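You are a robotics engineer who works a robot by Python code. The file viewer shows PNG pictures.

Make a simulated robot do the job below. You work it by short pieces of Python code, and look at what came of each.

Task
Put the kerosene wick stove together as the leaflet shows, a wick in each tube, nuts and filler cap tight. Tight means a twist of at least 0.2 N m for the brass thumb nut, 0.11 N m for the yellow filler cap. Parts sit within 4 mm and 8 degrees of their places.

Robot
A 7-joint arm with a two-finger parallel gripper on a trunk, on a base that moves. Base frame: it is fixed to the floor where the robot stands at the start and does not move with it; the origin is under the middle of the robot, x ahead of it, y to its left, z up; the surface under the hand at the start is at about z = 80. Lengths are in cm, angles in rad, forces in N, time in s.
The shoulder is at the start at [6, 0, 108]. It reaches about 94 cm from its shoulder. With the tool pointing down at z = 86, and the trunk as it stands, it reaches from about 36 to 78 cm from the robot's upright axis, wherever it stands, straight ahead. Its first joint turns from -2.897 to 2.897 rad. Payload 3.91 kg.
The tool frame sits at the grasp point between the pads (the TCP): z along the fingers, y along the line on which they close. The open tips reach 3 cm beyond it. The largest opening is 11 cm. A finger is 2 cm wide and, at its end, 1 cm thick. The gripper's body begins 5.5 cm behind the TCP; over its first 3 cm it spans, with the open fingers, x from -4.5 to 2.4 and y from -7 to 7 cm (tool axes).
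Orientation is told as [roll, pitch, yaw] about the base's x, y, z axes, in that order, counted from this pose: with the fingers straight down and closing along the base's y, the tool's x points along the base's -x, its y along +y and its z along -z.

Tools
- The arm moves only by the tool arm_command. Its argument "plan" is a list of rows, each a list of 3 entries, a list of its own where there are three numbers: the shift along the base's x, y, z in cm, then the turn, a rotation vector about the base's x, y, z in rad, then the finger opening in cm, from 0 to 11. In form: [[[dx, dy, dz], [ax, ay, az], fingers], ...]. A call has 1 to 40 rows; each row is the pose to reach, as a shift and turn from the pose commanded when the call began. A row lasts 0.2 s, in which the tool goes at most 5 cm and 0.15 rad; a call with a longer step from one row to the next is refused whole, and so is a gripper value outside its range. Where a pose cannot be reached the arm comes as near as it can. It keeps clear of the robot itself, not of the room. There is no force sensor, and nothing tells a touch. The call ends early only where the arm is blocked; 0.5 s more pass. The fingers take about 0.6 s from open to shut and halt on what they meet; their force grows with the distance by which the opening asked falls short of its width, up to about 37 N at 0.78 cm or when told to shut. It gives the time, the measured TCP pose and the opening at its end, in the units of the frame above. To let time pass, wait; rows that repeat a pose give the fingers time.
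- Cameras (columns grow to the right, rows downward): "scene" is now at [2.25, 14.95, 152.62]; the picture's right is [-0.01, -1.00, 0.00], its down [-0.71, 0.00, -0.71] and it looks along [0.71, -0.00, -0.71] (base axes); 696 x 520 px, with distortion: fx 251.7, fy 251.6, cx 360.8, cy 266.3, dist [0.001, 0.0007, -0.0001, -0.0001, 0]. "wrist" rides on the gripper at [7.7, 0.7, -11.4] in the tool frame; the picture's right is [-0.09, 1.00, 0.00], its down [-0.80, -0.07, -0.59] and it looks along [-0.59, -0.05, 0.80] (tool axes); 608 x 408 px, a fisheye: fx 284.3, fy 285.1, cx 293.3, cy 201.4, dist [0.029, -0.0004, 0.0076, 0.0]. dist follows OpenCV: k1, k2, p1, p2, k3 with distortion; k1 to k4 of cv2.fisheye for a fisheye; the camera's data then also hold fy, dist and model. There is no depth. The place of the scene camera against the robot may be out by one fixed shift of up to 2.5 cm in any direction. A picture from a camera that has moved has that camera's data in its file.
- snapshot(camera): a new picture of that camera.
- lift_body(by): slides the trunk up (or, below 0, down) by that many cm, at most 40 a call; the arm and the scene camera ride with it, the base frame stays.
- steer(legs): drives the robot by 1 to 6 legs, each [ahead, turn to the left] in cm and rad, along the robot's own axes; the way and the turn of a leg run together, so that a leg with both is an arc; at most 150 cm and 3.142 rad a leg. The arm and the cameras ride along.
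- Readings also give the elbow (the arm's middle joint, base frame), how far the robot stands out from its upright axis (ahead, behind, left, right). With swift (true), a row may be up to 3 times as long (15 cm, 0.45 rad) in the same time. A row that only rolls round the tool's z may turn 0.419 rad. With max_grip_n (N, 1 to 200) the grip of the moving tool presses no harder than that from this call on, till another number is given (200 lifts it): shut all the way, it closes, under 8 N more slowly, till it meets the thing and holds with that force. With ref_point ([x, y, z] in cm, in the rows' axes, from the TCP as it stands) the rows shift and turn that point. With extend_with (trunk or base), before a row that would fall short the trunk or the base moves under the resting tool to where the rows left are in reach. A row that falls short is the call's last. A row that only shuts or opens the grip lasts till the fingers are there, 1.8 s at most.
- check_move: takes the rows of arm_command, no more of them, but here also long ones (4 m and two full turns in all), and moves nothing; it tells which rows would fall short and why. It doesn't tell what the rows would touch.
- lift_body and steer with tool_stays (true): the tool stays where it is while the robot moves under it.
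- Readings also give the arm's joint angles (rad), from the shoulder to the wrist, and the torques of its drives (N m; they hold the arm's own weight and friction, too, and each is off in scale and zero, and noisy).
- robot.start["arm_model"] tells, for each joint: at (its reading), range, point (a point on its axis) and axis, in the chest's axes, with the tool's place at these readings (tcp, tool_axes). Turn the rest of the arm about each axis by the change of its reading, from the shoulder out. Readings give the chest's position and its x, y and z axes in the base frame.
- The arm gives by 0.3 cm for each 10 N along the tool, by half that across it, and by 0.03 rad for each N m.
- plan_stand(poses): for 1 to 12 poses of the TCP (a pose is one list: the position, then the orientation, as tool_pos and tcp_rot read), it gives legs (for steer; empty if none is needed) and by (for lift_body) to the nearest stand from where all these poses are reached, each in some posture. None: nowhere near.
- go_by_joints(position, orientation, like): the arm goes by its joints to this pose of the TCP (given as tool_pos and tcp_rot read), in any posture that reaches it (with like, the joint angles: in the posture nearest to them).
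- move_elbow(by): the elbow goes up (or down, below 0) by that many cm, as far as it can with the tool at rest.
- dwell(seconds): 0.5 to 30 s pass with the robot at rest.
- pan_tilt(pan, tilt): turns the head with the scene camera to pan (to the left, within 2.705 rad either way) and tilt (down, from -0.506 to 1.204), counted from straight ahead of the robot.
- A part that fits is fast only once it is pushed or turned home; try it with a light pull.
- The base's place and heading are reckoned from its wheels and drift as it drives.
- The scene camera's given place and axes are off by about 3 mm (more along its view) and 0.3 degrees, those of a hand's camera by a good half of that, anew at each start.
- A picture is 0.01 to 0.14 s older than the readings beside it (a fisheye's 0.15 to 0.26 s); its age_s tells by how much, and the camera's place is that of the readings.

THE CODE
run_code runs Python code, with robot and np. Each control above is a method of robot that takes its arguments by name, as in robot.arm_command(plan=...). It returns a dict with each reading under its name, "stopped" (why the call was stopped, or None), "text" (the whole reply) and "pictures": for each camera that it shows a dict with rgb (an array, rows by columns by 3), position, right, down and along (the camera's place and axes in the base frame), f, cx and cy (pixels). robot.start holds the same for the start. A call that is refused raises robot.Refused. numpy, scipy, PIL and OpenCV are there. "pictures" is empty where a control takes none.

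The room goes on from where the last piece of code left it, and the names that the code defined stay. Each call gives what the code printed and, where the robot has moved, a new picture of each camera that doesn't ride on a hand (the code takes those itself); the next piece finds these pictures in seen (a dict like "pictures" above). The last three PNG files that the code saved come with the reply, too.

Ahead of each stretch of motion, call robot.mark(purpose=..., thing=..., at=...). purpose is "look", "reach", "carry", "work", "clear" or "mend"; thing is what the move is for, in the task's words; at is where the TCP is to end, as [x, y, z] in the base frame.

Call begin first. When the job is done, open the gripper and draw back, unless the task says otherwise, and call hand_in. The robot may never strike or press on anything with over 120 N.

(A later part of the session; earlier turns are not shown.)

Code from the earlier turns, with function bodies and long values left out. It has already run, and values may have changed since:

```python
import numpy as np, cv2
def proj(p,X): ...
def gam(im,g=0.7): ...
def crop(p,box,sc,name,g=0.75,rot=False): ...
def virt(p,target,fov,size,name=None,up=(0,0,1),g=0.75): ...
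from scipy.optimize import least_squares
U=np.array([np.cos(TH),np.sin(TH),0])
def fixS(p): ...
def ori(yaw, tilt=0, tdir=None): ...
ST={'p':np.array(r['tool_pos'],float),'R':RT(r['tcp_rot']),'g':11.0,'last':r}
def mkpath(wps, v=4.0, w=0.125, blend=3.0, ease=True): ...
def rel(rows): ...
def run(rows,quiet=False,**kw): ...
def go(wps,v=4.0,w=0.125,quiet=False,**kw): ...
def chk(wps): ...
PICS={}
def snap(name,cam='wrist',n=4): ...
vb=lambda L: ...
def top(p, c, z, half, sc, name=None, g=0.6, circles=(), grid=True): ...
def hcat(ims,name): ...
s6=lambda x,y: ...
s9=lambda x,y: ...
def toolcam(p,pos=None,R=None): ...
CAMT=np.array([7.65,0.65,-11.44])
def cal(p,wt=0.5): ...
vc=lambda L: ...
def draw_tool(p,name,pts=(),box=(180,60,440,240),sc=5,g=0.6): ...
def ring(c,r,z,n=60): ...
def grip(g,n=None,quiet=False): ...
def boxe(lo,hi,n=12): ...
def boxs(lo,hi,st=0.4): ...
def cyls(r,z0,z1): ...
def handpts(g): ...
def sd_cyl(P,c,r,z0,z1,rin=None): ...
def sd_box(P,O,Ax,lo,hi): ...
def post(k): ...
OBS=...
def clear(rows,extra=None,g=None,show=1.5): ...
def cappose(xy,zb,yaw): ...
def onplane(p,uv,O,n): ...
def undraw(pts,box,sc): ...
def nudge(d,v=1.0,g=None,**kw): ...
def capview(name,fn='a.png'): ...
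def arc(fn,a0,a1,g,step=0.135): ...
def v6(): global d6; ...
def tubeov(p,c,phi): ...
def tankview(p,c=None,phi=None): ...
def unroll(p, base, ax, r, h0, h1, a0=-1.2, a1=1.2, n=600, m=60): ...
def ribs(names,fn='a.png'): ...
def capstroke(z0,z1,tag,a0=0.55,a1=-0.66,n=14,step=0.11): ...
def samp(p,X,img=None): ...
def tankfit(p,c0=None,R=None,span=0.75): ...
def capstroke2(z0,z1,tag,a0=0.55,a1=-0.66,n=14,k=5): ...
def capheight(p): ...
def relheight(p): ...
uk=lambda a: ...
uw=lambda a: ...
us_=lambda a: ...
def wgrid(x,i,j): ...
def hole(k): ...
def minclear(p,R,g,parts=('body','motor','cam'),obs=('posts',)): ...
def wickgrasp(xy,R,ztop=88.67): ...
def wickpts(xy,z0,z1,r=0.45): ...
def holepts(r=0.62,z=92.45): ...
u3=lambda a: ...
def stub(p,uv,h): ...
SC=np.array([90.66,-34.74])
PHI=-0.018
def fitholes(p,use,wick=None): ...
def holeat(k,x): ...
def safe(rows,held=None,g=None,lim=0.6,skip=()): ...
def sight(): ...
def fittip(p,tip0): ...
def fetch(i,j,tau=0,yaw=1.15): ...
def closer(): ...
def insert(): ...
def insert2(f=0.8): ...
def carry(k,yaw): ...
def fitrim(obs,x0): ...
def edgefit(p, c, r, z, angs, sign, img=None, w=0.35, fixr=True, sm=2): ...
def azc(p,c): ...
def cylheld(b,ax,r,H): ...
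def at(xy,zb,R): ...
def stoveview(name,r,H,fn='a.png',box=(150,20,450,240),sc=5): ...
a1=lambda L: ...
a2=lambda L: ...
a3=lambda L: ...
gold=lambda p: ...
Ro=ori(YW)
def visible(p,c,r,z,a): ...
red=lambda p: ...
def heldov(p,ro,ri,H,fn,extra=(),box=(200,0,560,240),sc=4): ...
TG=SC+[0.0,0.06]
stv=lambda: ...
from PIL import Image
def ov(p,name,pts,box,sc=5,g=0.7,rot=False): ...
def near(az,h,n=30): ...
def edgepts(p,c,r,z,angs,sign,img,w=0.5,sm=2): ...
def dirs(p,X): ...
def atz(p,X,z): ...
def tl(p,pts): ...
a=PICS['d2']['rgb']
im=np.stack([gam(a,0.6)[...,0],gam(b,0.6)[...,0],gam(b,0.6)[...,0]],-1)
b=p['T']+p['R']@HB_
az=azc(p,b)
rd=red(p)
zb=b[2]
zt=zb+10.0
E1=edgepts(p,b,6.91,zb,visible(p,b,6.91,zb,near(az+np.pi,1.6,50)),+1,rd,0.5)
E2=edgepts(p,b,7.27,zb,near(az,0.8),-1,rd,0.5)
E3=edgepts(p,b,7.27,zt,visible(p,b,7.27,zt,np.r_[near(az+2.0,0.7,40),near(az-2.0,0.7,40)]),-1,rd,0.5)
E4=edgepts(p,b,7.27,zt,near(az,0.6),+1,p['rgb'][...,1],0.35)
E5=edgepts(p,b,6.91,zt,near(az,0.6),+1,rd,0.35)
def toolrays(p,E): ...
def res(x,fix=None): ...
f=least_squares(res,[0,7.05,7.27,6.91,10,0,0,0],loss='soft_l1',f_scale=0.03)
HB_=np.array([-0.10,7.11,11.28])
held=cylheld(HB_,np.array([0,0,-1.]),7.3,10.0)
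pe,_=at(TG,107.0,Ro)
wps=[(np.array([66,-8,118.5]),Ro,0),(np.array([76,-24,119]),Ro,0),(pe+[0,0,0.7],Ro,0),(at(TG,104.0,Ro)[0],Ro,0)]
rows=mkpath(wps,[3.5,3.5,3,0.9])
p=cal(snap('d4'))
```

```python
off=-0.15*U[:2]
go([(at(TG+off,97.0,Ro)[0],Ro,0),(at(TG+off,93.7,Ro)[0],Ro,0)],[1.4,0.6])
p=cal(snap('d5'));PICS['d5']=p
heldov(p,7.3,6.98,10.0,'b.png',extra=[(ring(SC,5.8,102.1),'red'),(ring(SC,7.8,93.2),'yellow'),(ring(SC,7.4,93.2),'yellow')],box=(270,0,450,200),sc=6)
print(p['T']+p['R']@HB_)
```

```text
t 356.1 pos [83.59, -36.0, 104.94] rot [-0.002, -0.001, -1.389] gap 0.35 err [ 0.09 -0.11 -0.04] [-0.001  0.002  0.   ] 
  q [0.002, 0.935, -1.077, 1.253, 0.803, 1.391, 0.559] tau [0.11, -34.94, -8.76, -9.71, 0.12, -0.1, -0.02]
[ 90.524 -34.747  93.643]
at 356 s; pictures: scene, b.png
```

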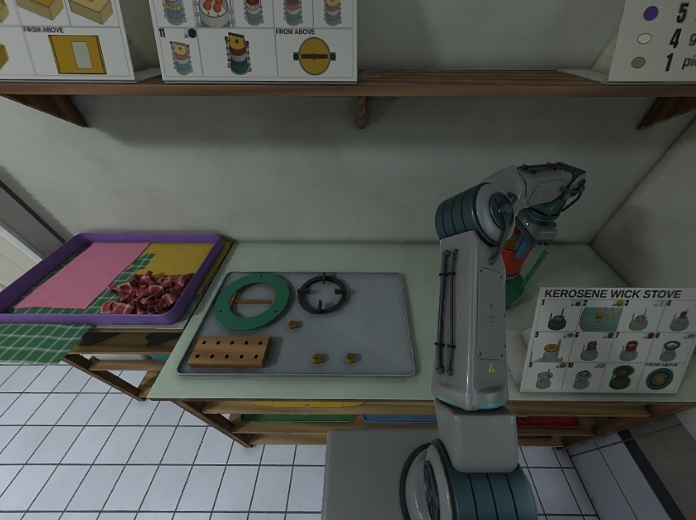

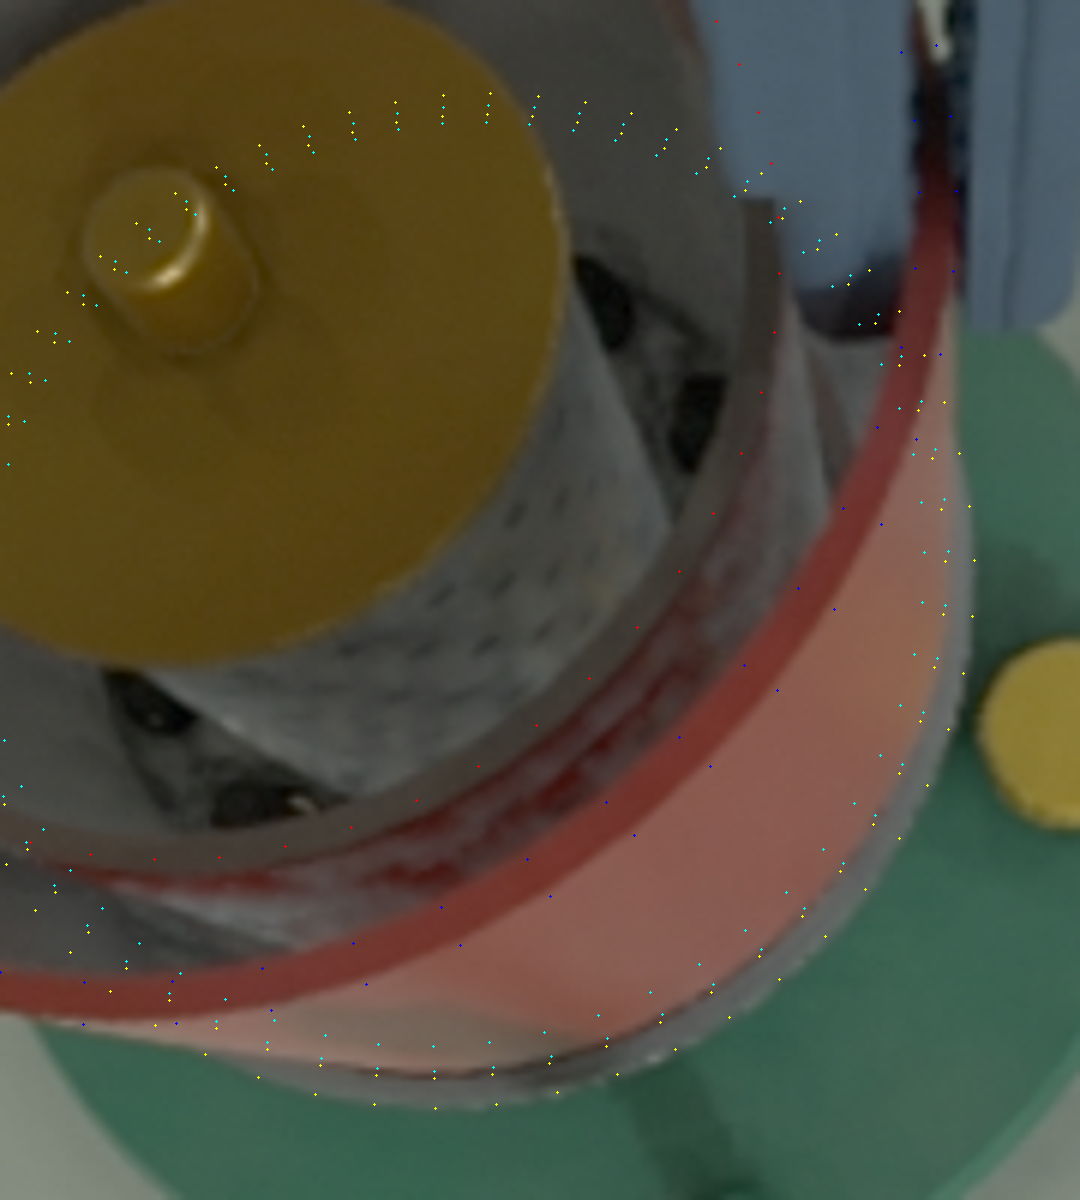

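```python
off=-0.03*U[:2]
go([(at(TG+off,93.45,Ro)[0],Ro,0),(at(TG+off,92.75,Ro)[0],Ro,0)],[0.25,0.3])
p=cal(snap('d6'));PICS['d6']=p
heldov(p,7.3,6.98,10.0,'b.png',extra=[(ring(SC,5.8,102.1),'red'),(ring(SC,7.8,93.2),'yellow'),(ring(SC,7.4,93.2),'yellow')],box=(270,0,450,200),sc=6)
print(p['T']+p['R']@HB_)
```

```text
t 357.3 pos [83.66, -36.01, 103.88] rot [-0.002, -0.001, -1.389] gap 0.35 err [ 0.04 -0.14 -0.15] [-0.001  0.002  0.   ] 
  q [0.003, 0.942, -1.068, 1.265, 0.808, 1.372, 0.555] tau [0.5, -33.99, -8.82, -10.22, 0.07, -0.05, -0.06]
[ 90.593 -34.85   92.62 ]
at 357 s; pictures: scene, b.png
```

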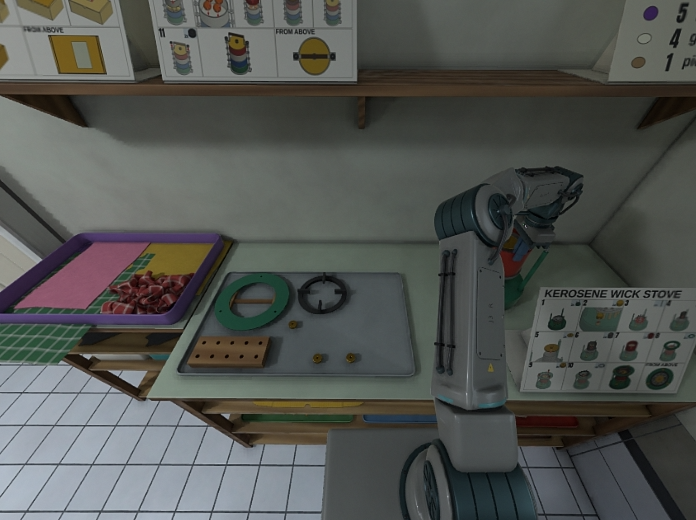

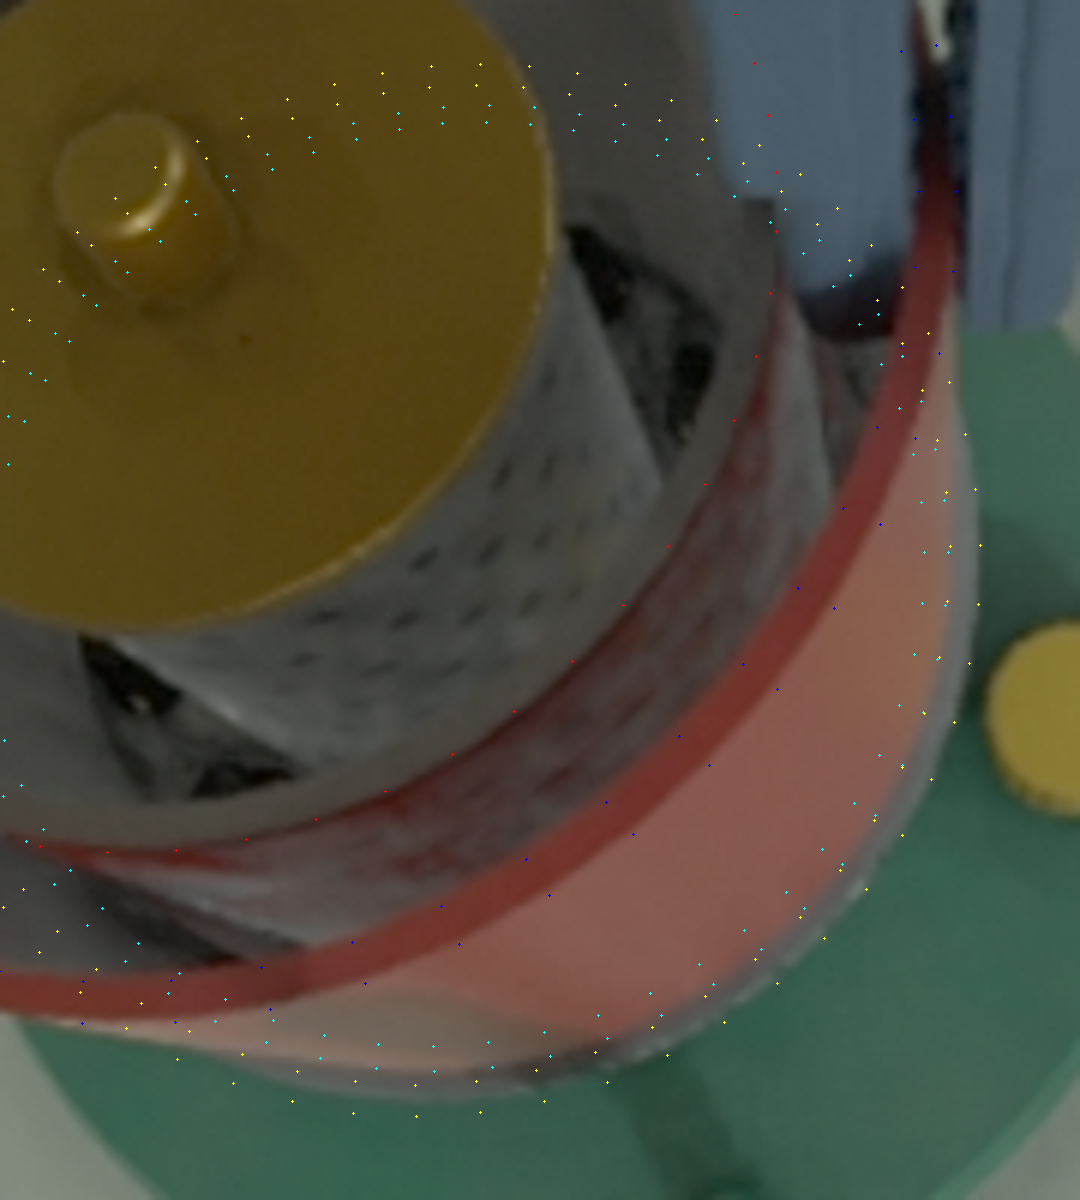

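```python
pz=at(TG+off,92.38,Ro)[0]
go([(pz,Ro,0)],0.2)
robot.mark(purpose='clear',thing='red drum',at=[float(pz[0]),float(pz[1]),float(pz[2]+8)])
p1=pz-0.05*U
run([(p1,Ro,0.75)])
p=cal(snap('d7'));PICS['d7']=p
heldov(p,7.3,6.98,10.0,'b.png',extra=[(ring(SC,5.8,102.1),'red'),(ring(SC,7.8,93.2),'yellow'),(ring(SC,7.4,93.2),'yellow')],box=(260,0,560,240),sc=4)
```

```text
t 358.4 pos [83.74, -36.03, 103.6] rot [-0.002, -0.001, -1.389] gap 0.35 err [ 0.12 -0.16 -0.06] [-0.001  0.002  0.   ] 
  q [0.0, 0.946, -1.065, 1.272, 0.81, 1.365, 0.553] tau [0.54, -34.48, -8.53, -9.29, 0.17, -0.08, -0.09]
t 359.3 pos [83.58, -35.92, 103.66] rot [0.0, -0.001, -1.39] gap 0.98 err [ 0.01 -0.04  0.  ] [-0.001 -0.    -0.001] 
  q [0.0, 0.946, -1.066, 1.272, 0.808, 1.365, 0.555] tau [-0.05, -32.51, -7.9, -8.98, 0.27, -0.17, -0.09]
at 359 s; pictures: scene, b.png
```

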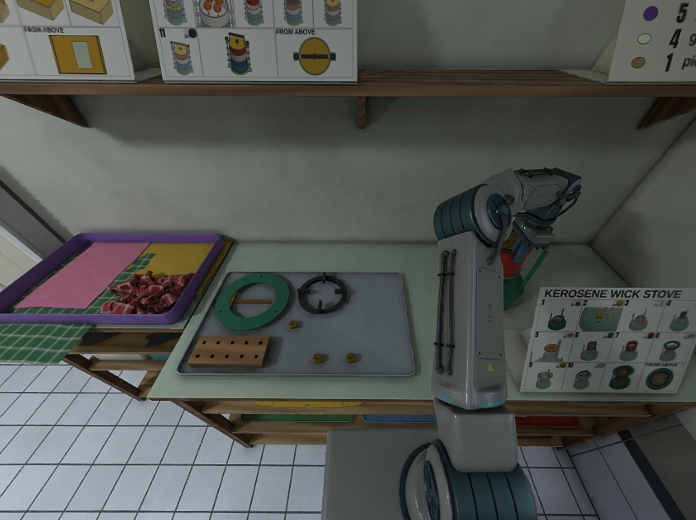

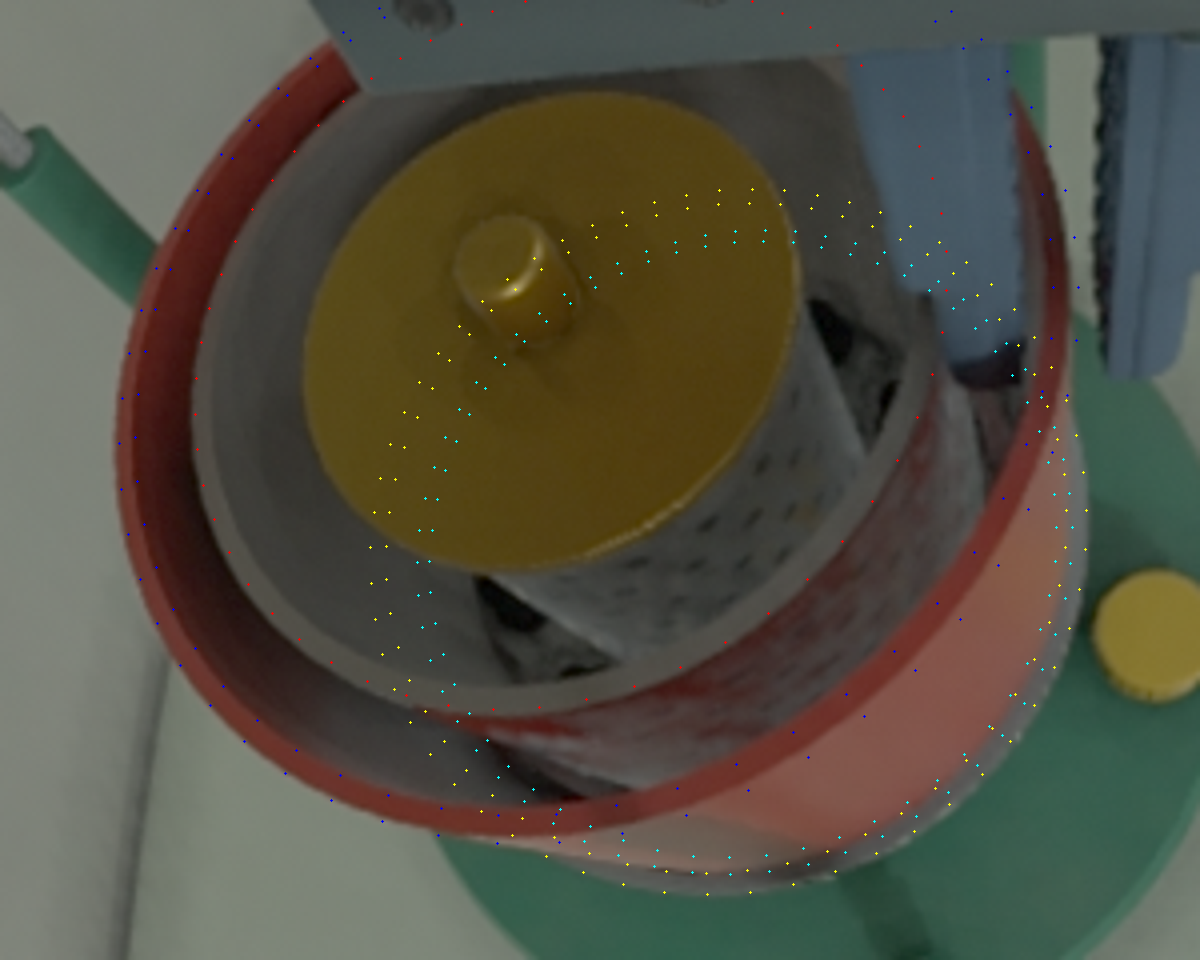

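```python
p1=ST['p']-0.12*U
go([(p1+[0,0,0.1],Ro,0.75),(p1+[0,0,2.2],Ro,0.75),(p1+[0,0,9],Ro,0.75)],[0.2,0.7,2.5])
p=cal(snap('d8'));PICS['d8']=p
draw_tool(p,'b.png',[(ring(SC,5.8,102.1),'red'),(ring(SC,7.3,102.35),'cyan'),(ring(SC,7.8,93.2),'yellow'),(ring(SC,3.88,101.65),'blue')]+[(ring(post(k),0.3,104.9,12),'red') for k in range(3)],box=(220,0,520,220),sc=4)
```

```text
t 361.6 pos [83.5, -36.05, 112.66] rot [-0.004, -0.003, -1.391] gap 0.74 err [ 0.05 -0.15  0.  ] [-0.004  0.003 -0.002] 
  q [0.035, 0.871, -1.103, 1.112, 0.749, 1.546, 0.618] tau [0.44, -31.91, -7.31, -9.39, 0.12, -0.1, -0.06]
at 362 s; pictures: scene, b.png
```

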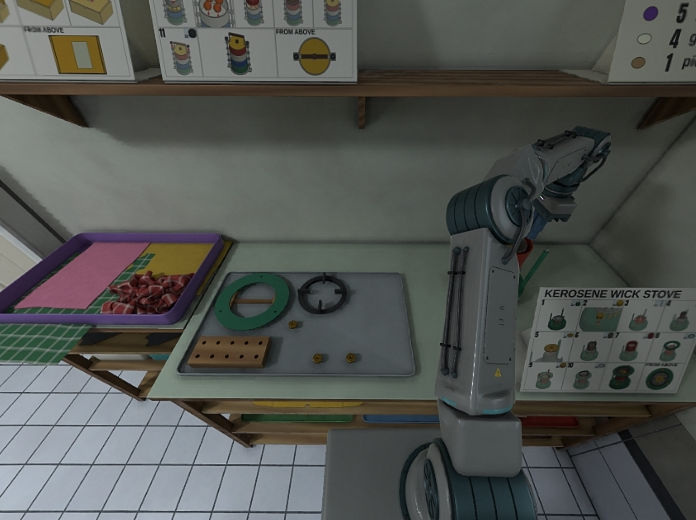

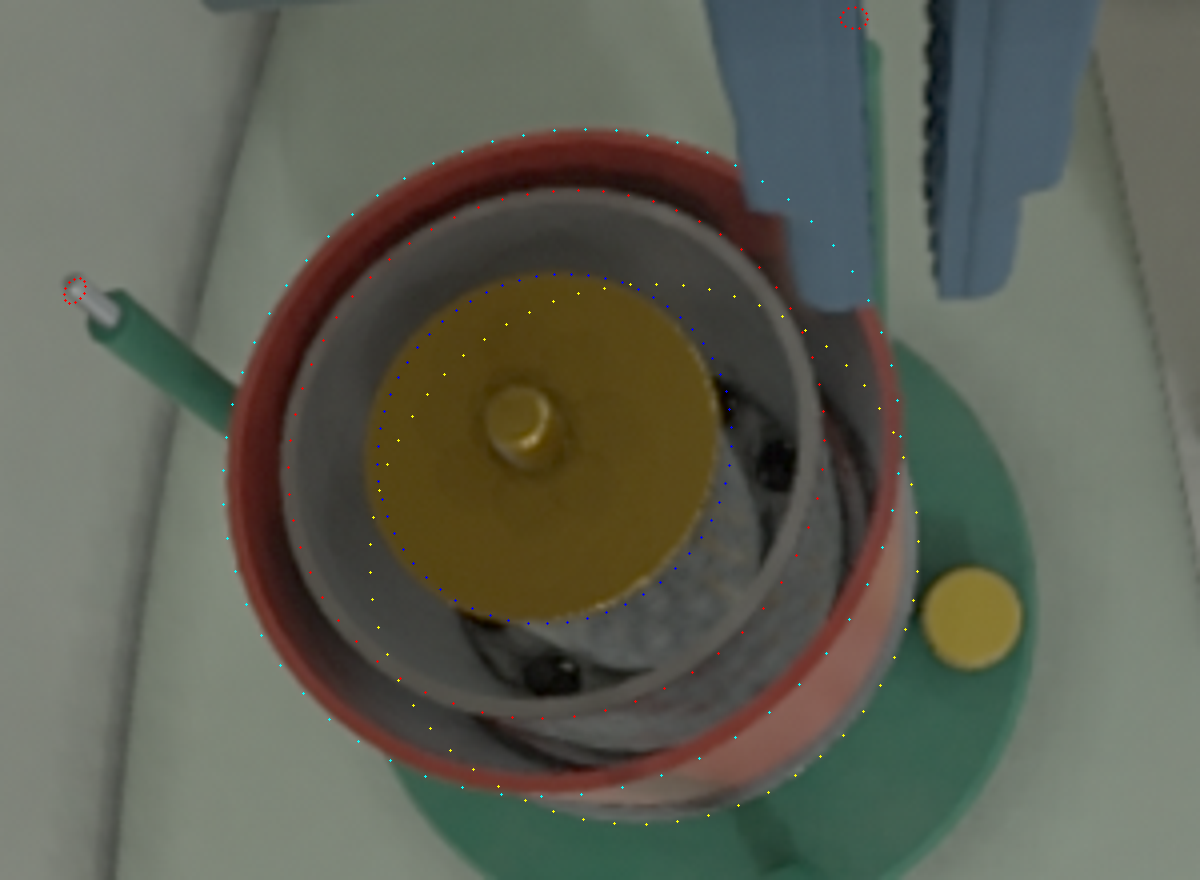

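```python
OBS['drum']=lambda P: sd_cyl(P,SC,7.3,92.35,102.35,7.0)
GR=np.array([67.5,46.5])
for k,p in PICS.items():
    try:
        if p['rgb'].shape[1]!=608: continue
        uv=proj(p,ring(GR,12,82.5,36));ok=(uv[:,0]>5)&(uv[:,0]<603)&(uv[:,1]>5)&(uv[:,1]<225)
        if ok.mean()>0.15: print(k,ok.mean().round(2),np.round(p['position'],1))
    except Exception as e: print(k,e)
S=PICS['S5'];S=fixS(S)
top(S,GR,82.5,15,30,'a.png',0.6,circles=[(*GR,12),(*GR,7.5)])
```

```text
K0 0.42 [ 44.5  29.4 108.2]
K1 0.19 [ 44.2  28.5 101.8]
K2 0.19 [ 44.1  28.6 101.8]
G10 0.31 [ 48.2  29.1 102.4]
G01 0.31 [ 43.5  32.7 102.2]
G11 0.39 [ 47.6  33.4 102.2]
G02 0.42 [ 42.7  37.  102.1]
G12 0.5 [ 46.7  37.7 102.2]
G03 0.56 [ 41.2  39.3 100.8]
G13 0.67 [ 45.   39.2 100.1]
G04 0.47 [ 40.1  42.7 100.3]
G14 0.67 [ 44.1  43.2 100.3]
M1 0.17 [ 55.2  17.3 101.3]
M2 0.17 [ 55.2  17.3 101.3]
at 362 s; pictures: a.png
```

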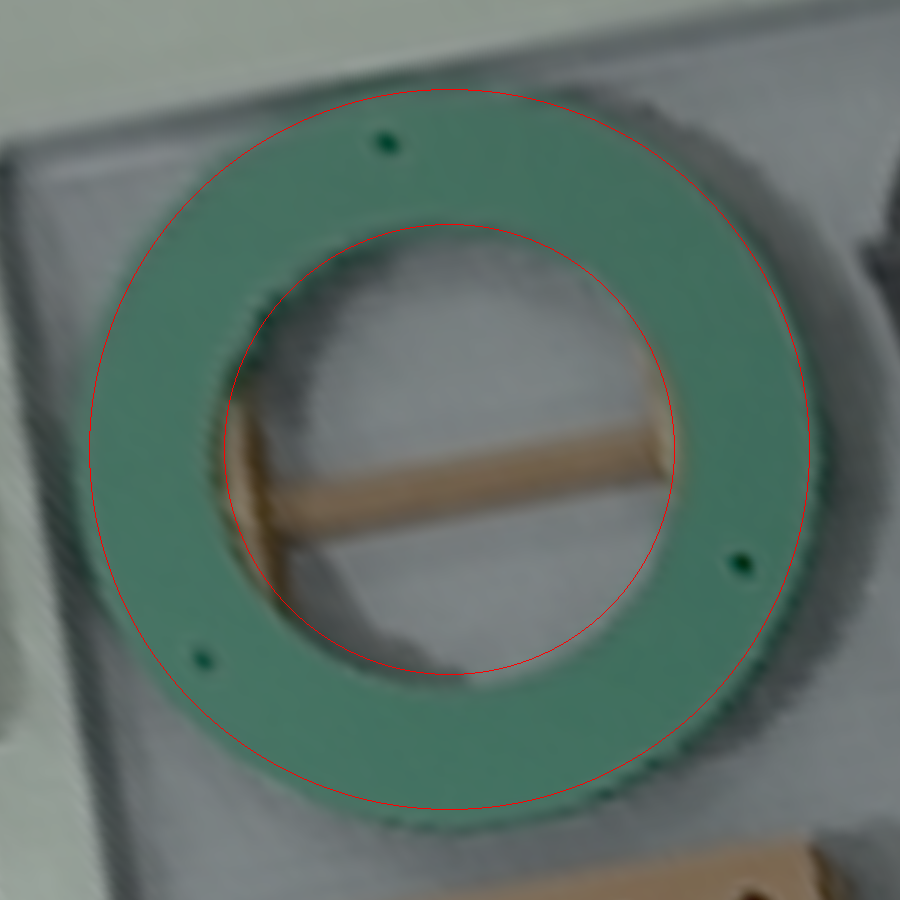

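```python
def cp(k):
    p=PICS[k]
    return p if 'T' in p else cal(p)
virt(cp('G14'),[*GR,82],75,(1300,700),'a.png',g=0.6)
virt(cp('G12'),[*GR,82],65,(1300,700),'b.png',g=0.6)
virt(cp('K0'),[*GR,82],55,(1300,800),'c.png',g=0.6)
```

```text
at 362 s; pictures: a.png, b.png, c.png
```

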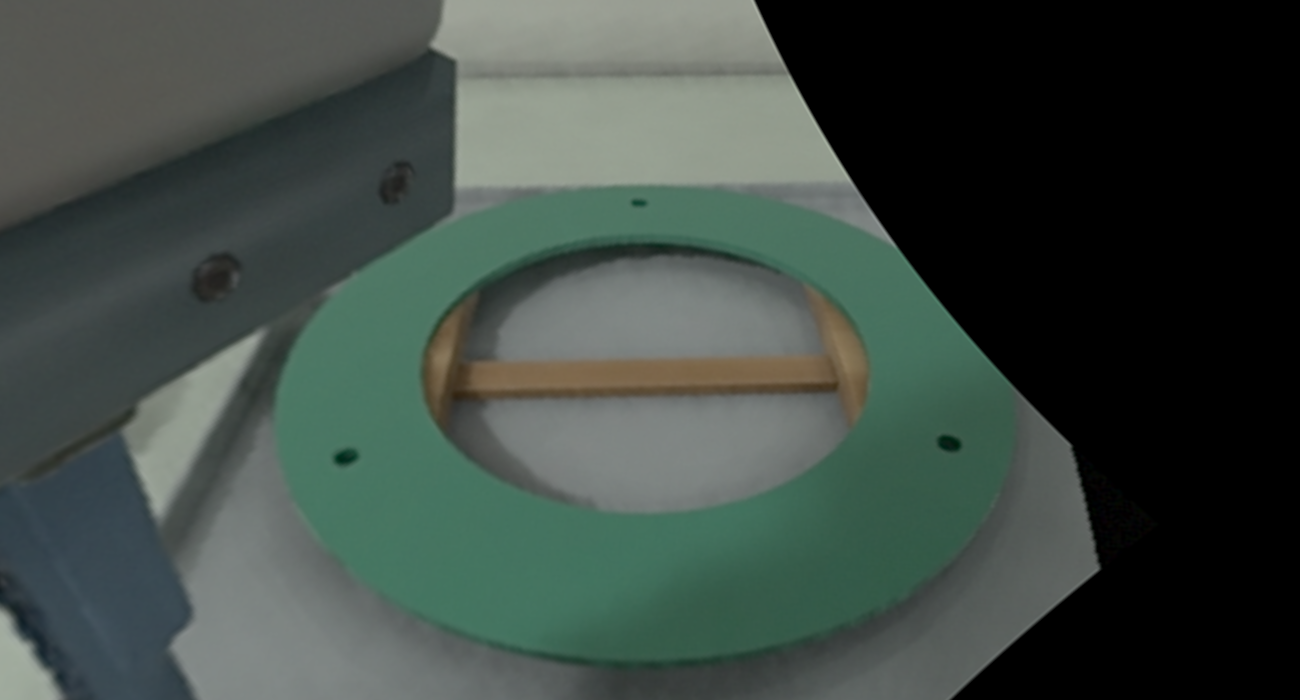

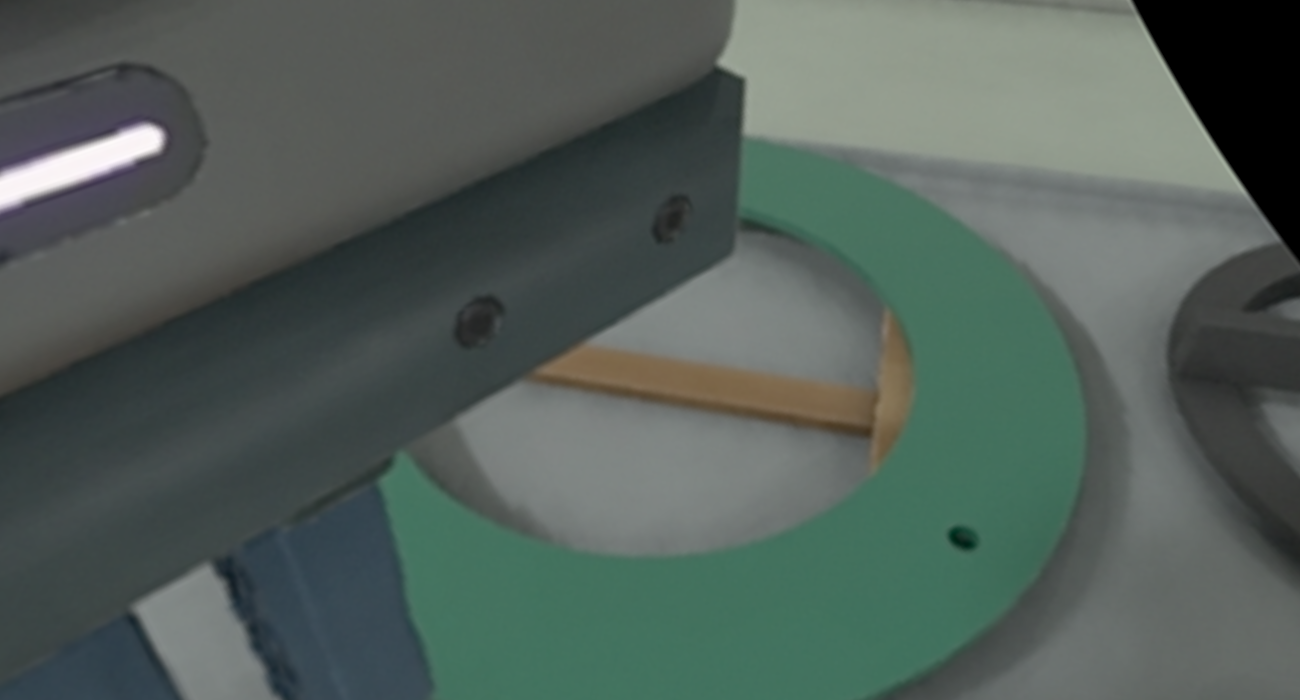

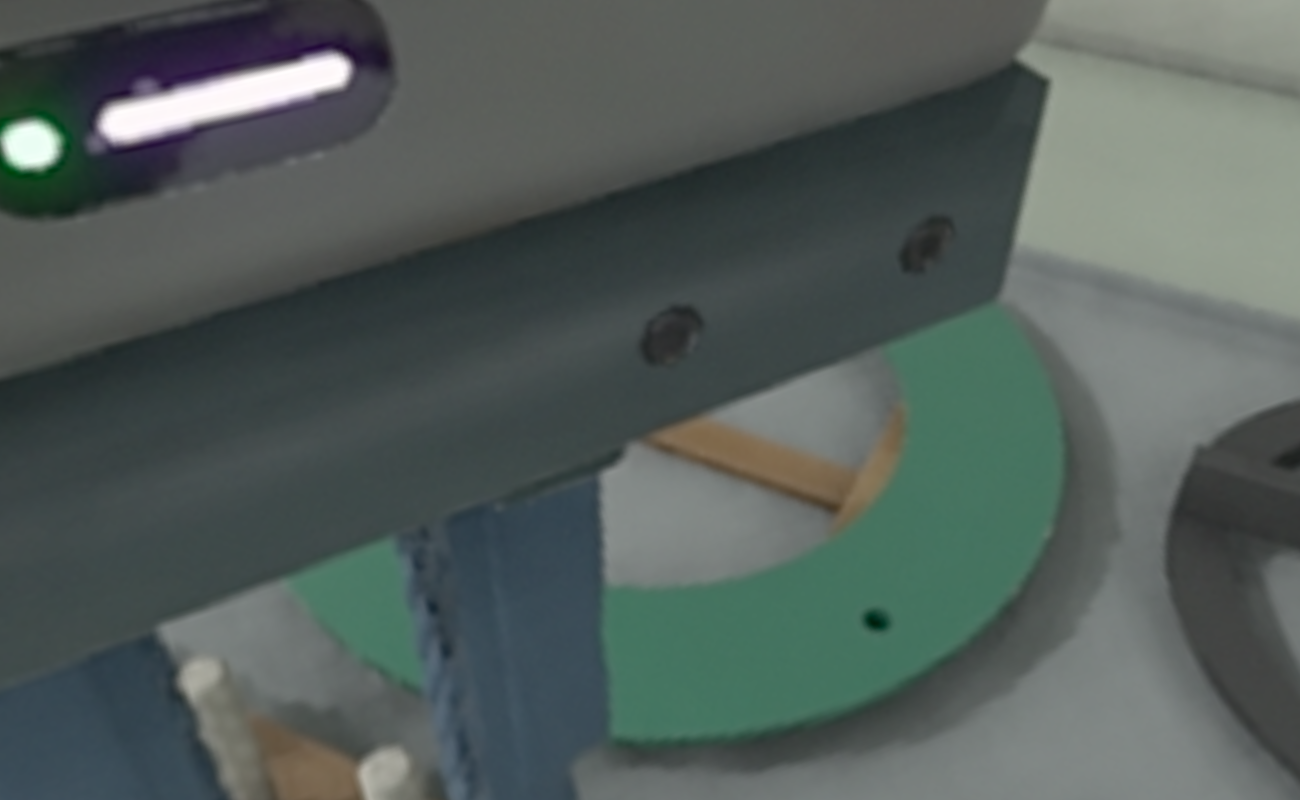

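```python
def darkspot(p,X,rad=0.9,n=61,frac=0.5,ch=1):
    # centroid of the dark spot near X on the plane z=X[2]
    X=np.array(X,float)
    for it in range(2):
        g=np.linspace(-rad,rad,n);xx,yy=np.meshgrid(g,g)
        P=np.stack([X[0]+xx,X[1]+yy,np.full_like(xx,X[2])],-1)
        v,m=samp(p,P,p['rgb'][...,ch]);bg=np.median(v[np.hypot(xx,yy)>0.8*rad]);w=np.clip((bg-v)/(bg-v.min())/frac*1.0-0.5,0,1)*(np.hypot(xx,yy)<rad)
        X[:2]+=[(w*xx).sum()/w.sum(),(w*yy).sum()/w.sum()]
    return X,np.sqrt(w.sum()*(g[1]-g[0])**2/np.pi)
H0=[np.r_[GR+10.6*np.array([np.cos(a),np.sin(a)]),82.5] for a in np.radians([11,131,249])]
for k in ['G14','G13','G12','K0','G03','G04']:
    p=cp(k)
    for i,h in enumerate(H0):
        uv=proj(p,h[None])[0]
        if 5<uv[0]<603 and 5<uv[1]<260:
            X,r=darkspot(p,h,1.2);print(k,i,X.round(2),round(r,2),uv.round())
for i,h in enumerate(H0): print('S',darkspot(S,h,1.3))
top(cp('G14'),GR,82.5,15,30,'a.png',0.6,circles=[(*GR,12),(*GR,7.5)])
```

```text
G14 0 [77.3 48.4 82.5] 0.35 [ 67. 210.]
G14 1 [60.53 54.54 82.5 ] 0.34 [195. 187.]
G14 2 [63.61 36.93 82.5 ] 0.35 [27. 64.]
G13 0 [77.38 48.29 82.5 ] 0.31 [ 94. 227.]
G13 1 [60.61 54.44 82.5 ] 0.34 [228. 210.]
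G13 2 [63.68 36.81 82.5 ] 0.33 [64. 93.]
G12 1 [60.05 53.25 82.5 ] 0.61 [257. 257.]
G12 2 [63.72 36.78 82.5 ] 0.33 [110. 132.]
K0 2 [63.88 36.58 82.5 ] 0.31 [176. 177.]
G03 0 [77.46 48.42 82.5 ] 0.34 [ 84. 247.]
G03 1 [60.96 55.32 82.5 ] 0.5 [203. 235.]
G03 2 [63.69 36.93 82.5 ] 0.33 [ 54. 128.]
G04 0 [77.49 48.62 82.5 ] 0.33 [ 58. 223.]
G04 1 [60.6  54.79 82.5 ] 0.32 [169. 205.]
G04 2 [63.73 37.06 82.5 ] 0.34 [15. 98.]
S (array([77.711, 48.587, 82.5  ]), np.float64(0.29995556890685365))
S (array([60.496, 54.698, 82.5  ]), np.float64(0.30186679828065166))
S (array([63.687, 36.752, 82.5  ]), np.float64(0.2912899954435604))
at 362 s; pictures: a.png
```

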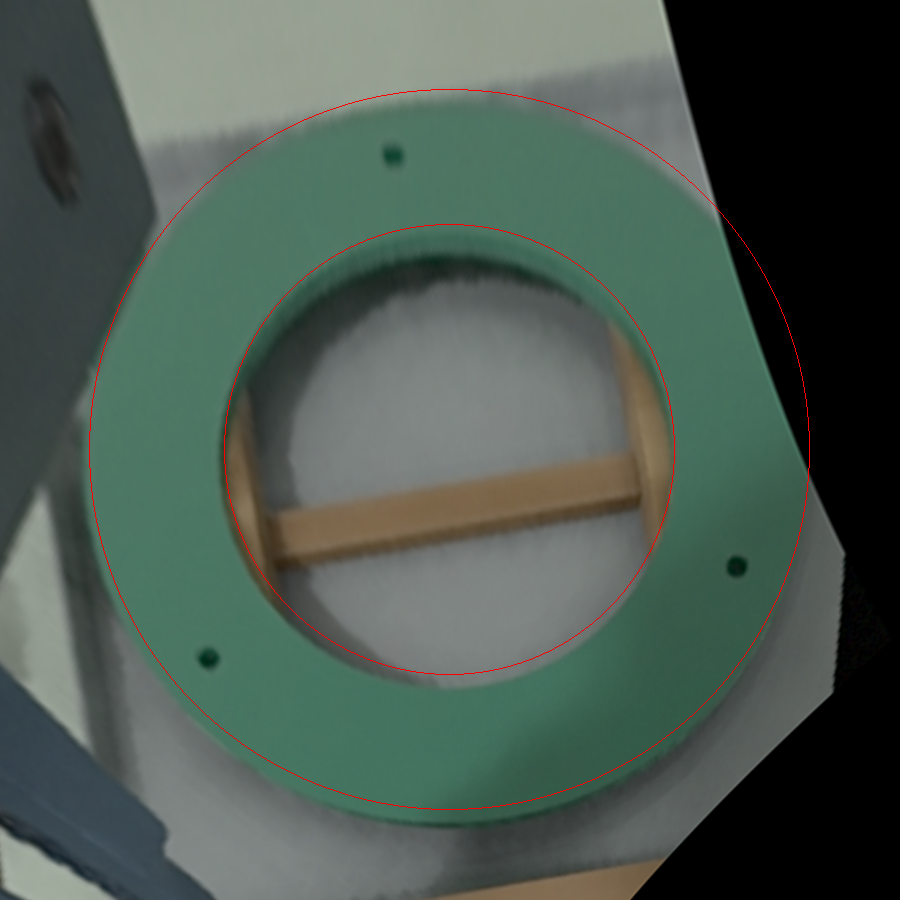

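```python
p=cp('G14');ZG=82.08
Hs=np.array([darkspot(p,atz(p,np.array([h]),ZG)[0],1.0)[0] for h in [[77.3,48.4,82.5],[60.53,54.54,82.5],[63.61,36.93,82.5]]])
GR=Hs.mean(0)[:2];print(GR,np.hypot(*(Hs[:,:2]-GR).T),np.degrees(np.arctan2(*(Hs[:,:2]-GR).T[::-1])))
gr=lambda p:(p['rgb'][...,1]-p['rgb'][...,0])
az=azc(p,GR)
print(edgefit(p,GR,7.65,ZG,near(az,1.2),+1,gr(p),0.5,False))
print(edgefit(p,GR,12.3,ZG,near(az+np.pi,0.5),-1,gr(p),0.6,False))
for nm,r_,sg,an in (('in',7.65,1,near(az,1.0)),('out far',12.3,-1,near(az+np.pi,0.5)),('out near',12.3,-1,near(az,1.0))):
    E=edgepts(p,GR,r_,ZG,an,sg,gr(p),0.7);print(nm,np.median(np.hypot(*(E[:,:2]-GR).T)))
RG=9.97
for al in (171,161):
    a=np.radians(al);Rg=ori(a+np.pi/2-2*np.pi);pg=np.r_[GR+RG*np.array([np.cos(a),np.sin(a)]),84.2]
    print(al,pg);chk([(np.array([70,-5,112.]),Ro),(pg+[0,0,8],Rg),(pg,Rg)])
```

```text
[67.691 46.706] [10.553 10.564 10.562] [   9.892  129.872 -110.069]
(array([67.665, 46.682,  7.737]), np.float64(0.00729018178497487))
(array([66.92 , 46.544, 13.022]), np.float64(0.032189771110145315))
in 7.766666666666666
out far 12.299999999999995
out near 12.405000000000001
171 [57.844 48.265 84.2  ]
every row is in reach
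161 [58.264 49.952 84.2  ]
every row is in reach
at 362 s; pictures: scene
```

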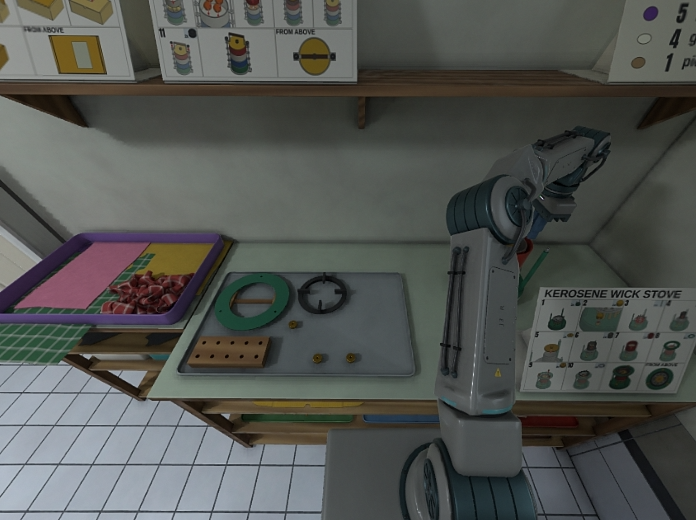

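```python
GR=np.array([67.68,46.70]);RG=10.0
a=np.radians(169.9);Rg=ori(a+np.pi/2-2*np.pi);pg=np.r_[GR+RG*np.array([np.cos(a),np.sin(a)]),84.2]
OBS['gring']=lambda P: sd_cyl(P,GR,12.3,81.65,82.1,7.75)
wps=[(np.array([72,-12,112.]),Ro,2),(np.array([60,36,100.]),ori(-1.7),6.2),(pg+[0,0,10],Rg,6.4),(pg+[0,0,6],Rg,6.4)]
rows=mkpath(wps,[4.2,4.4,3.5,1.2]);clear(rows,show=5)
print(robot.check_move(plan=rel(rows))['text'])
robot.mark(purpose='reach',thing='green top ring',at=[float(v) for v in pg])
r=run(rows);print(r['elbow'])
p=cal(snap('r1'));PICS['r1']=p
Hs=[np.r_[GR+10.56*np.array([np.cos(a),np.sin(a)]),ZG] for a in np.radians([9.9,129.9,249.9])]
draw_tool(p,'b.png',[(ring(GR,12.3,ZG),'red'),(ring(GR,7.75,ZG),'red')]+[(ring(h,0.4,ZG,12),'yellow') for h in Hs],box=(208,0,608,260),sc=3)
```

```text
27 rows {('finger', 'block'): (4.2, 26)}
every row is in reach
t 367.3 pos [57.87, 48.39, 90.15] rot [-0.002, 0.004, -1.749] gap 6.34 err [ 0.04 -0.06 -0.05] [ 0.004  0.001 -0.002] 
  q [-1.248, 1.368, -1.134, 0.766, 1.117, 1.426, 2.498] tau [0.22, -40.83, -7.65, -5.78, 0.04, -0.1, -0.02]
[34.69, 22.28, 114.23]
at 367 s; pictures: scene, b.png
```

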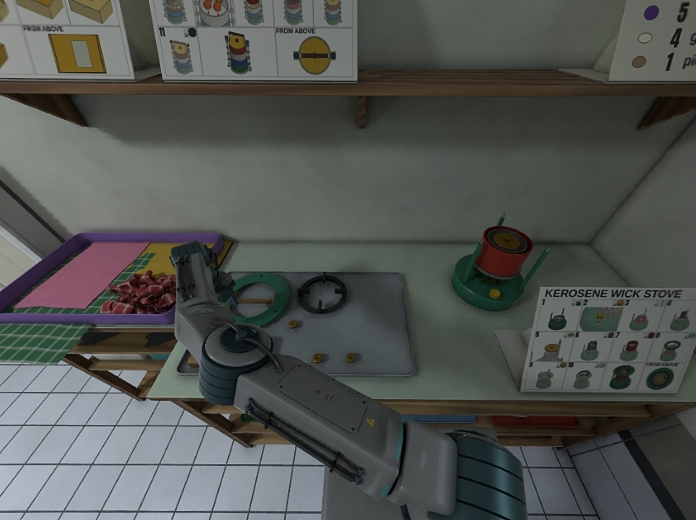

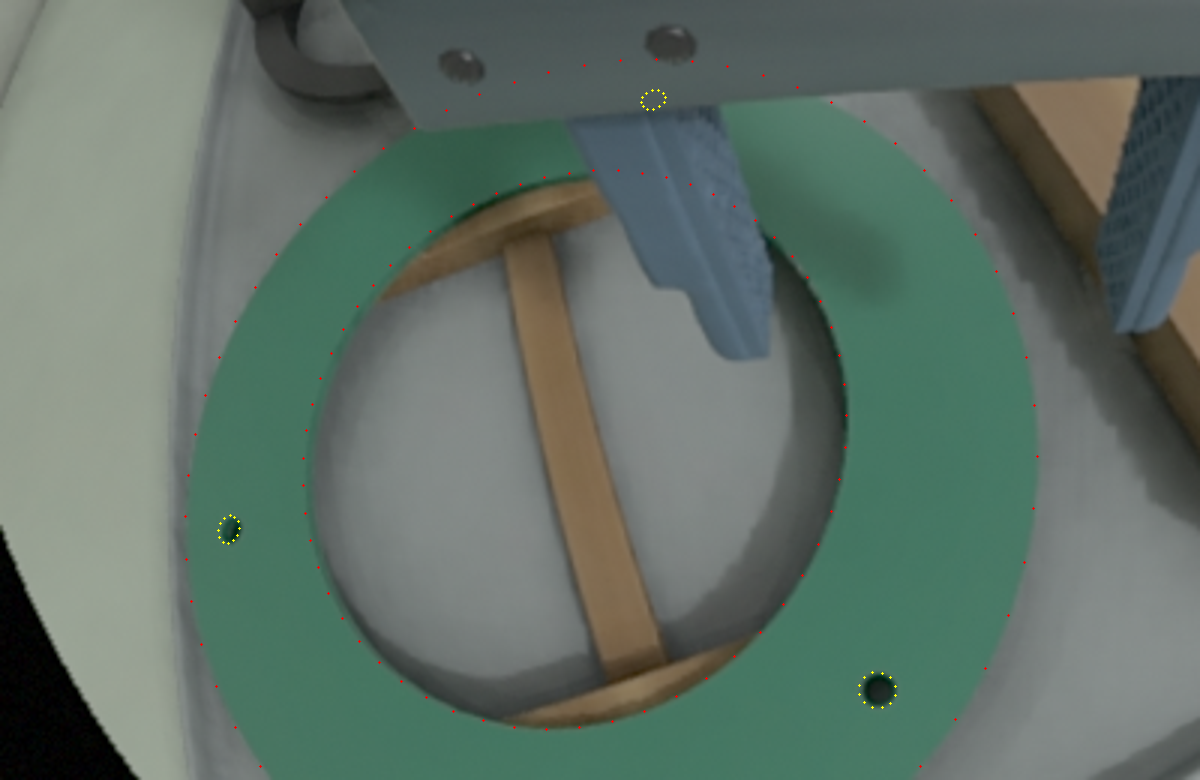

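```python
go([(pg+[0,0,2],Rg,6.2),(pg,Rg,5.8)],[1.3,0.7])
grip(0,200)
p=cal(snap('r2'));PICS['r2']=p
draw_tool(p,'b.png',[(ring(GR,12.3,ZG),'red'),(ring(GR,7.75,ZG),'red')]+[(ring(h,0.4,ZG,12),'yellow') for h in Hs],box=(208,0,608,260),sc=3)
```

```text
t 369.2 pos [57.81, 48.56, 84.21] rot [0.0, 0.002, -1.749] gap 5.89 err [-0.02  0.11  0.01] [ 0.002 -0.    -0.002] 
  q [-1.237, 1.443, -1.089, 0.756, 1.124, 1.344, 2.501] tau [0.3, -40.94, -7.49, -5.46, 0.1, -0.13, -0.1]
t 370.2 pos [57.82, 48.53, 84.18] rot [0.002, 0.002, -1.749] gap 4.36 err [-0.01  0.08 -0.02] [ 0.002 -0.002 -0.002] 
  q [-1.237, 1.443, -1.089, 0.757, 1.124, 1.342, 2.501] tau [-0.08, -40.14, -8.03, -6.46, -0.04, -0.08, 0.04]
at 370 s; pictures: scene, b.png
```

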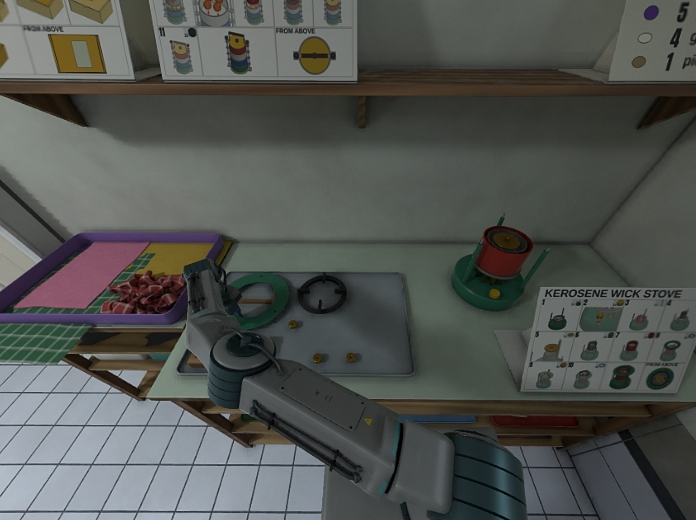

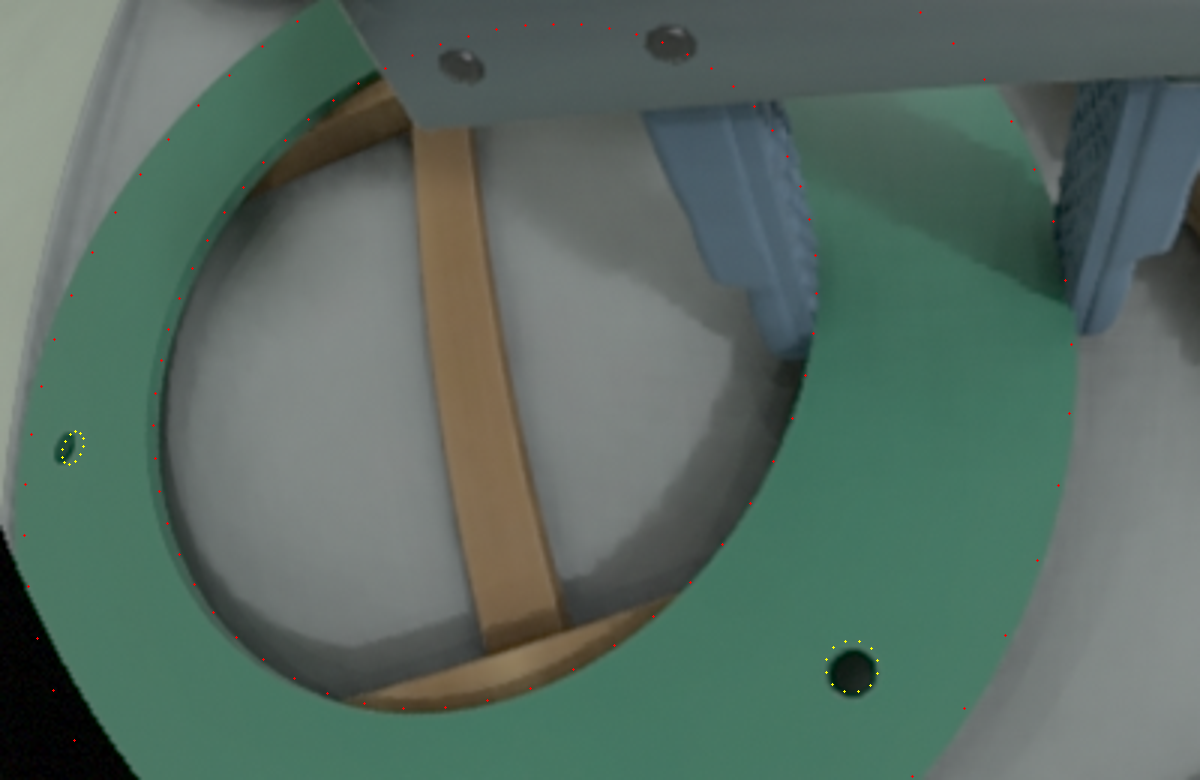

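```python
del OBS['gring']
ap=PHI+2*np.pi/3+np.radians(40);Rp=ori(ap+np.pi/2-2*np.pi)
pp=np.r_[SC+RG*np.array([np.cos(ap),np.sin(ap)]),105.85]
robot.mark(purpose='carry',thing='green top ring',at=[float(v) for v in pp])
go([(pg+[0,0,1.5],Rg,0),(pg+[0.3,-1.0,7],Rg,0)],[0.8,2])
p=cal(snap('r3'));PICS['r3']=p
a=PICS['r2']['rgb'];b=p['rgb']
ga=np.clip((a[...,1]-a[...,0])*8,0,255);gb=np.clip((b[...,1]-b[...,0])*8,0,255)
Image.fromarray(np.stack([ga,gb,gb],-1).astype('uint8')).crop((208,0,608,260)).resize((1200,780),Image.BICUBIC).rotate(180).save('a.png')
crop(p,(208,0,608,260),3,'b.png',0.6,True)
```

```text
t 372.1 pos [58.0, 47.47, 91.26] rot [0.004, 0.0, -1.751] gap 4.36 err [-0.13  0.02  0.06] [-0.001 -0.004 -0.004] 
  q [-1.271, 1.34, -1.145, 0.833, 1.108, 1.426, 2.463] tau [0.48, -42.27, -9.1, -7.15, -0.09, -0.23, -0.07]
at 372 s; pictures: scene, a.png, b.png
```

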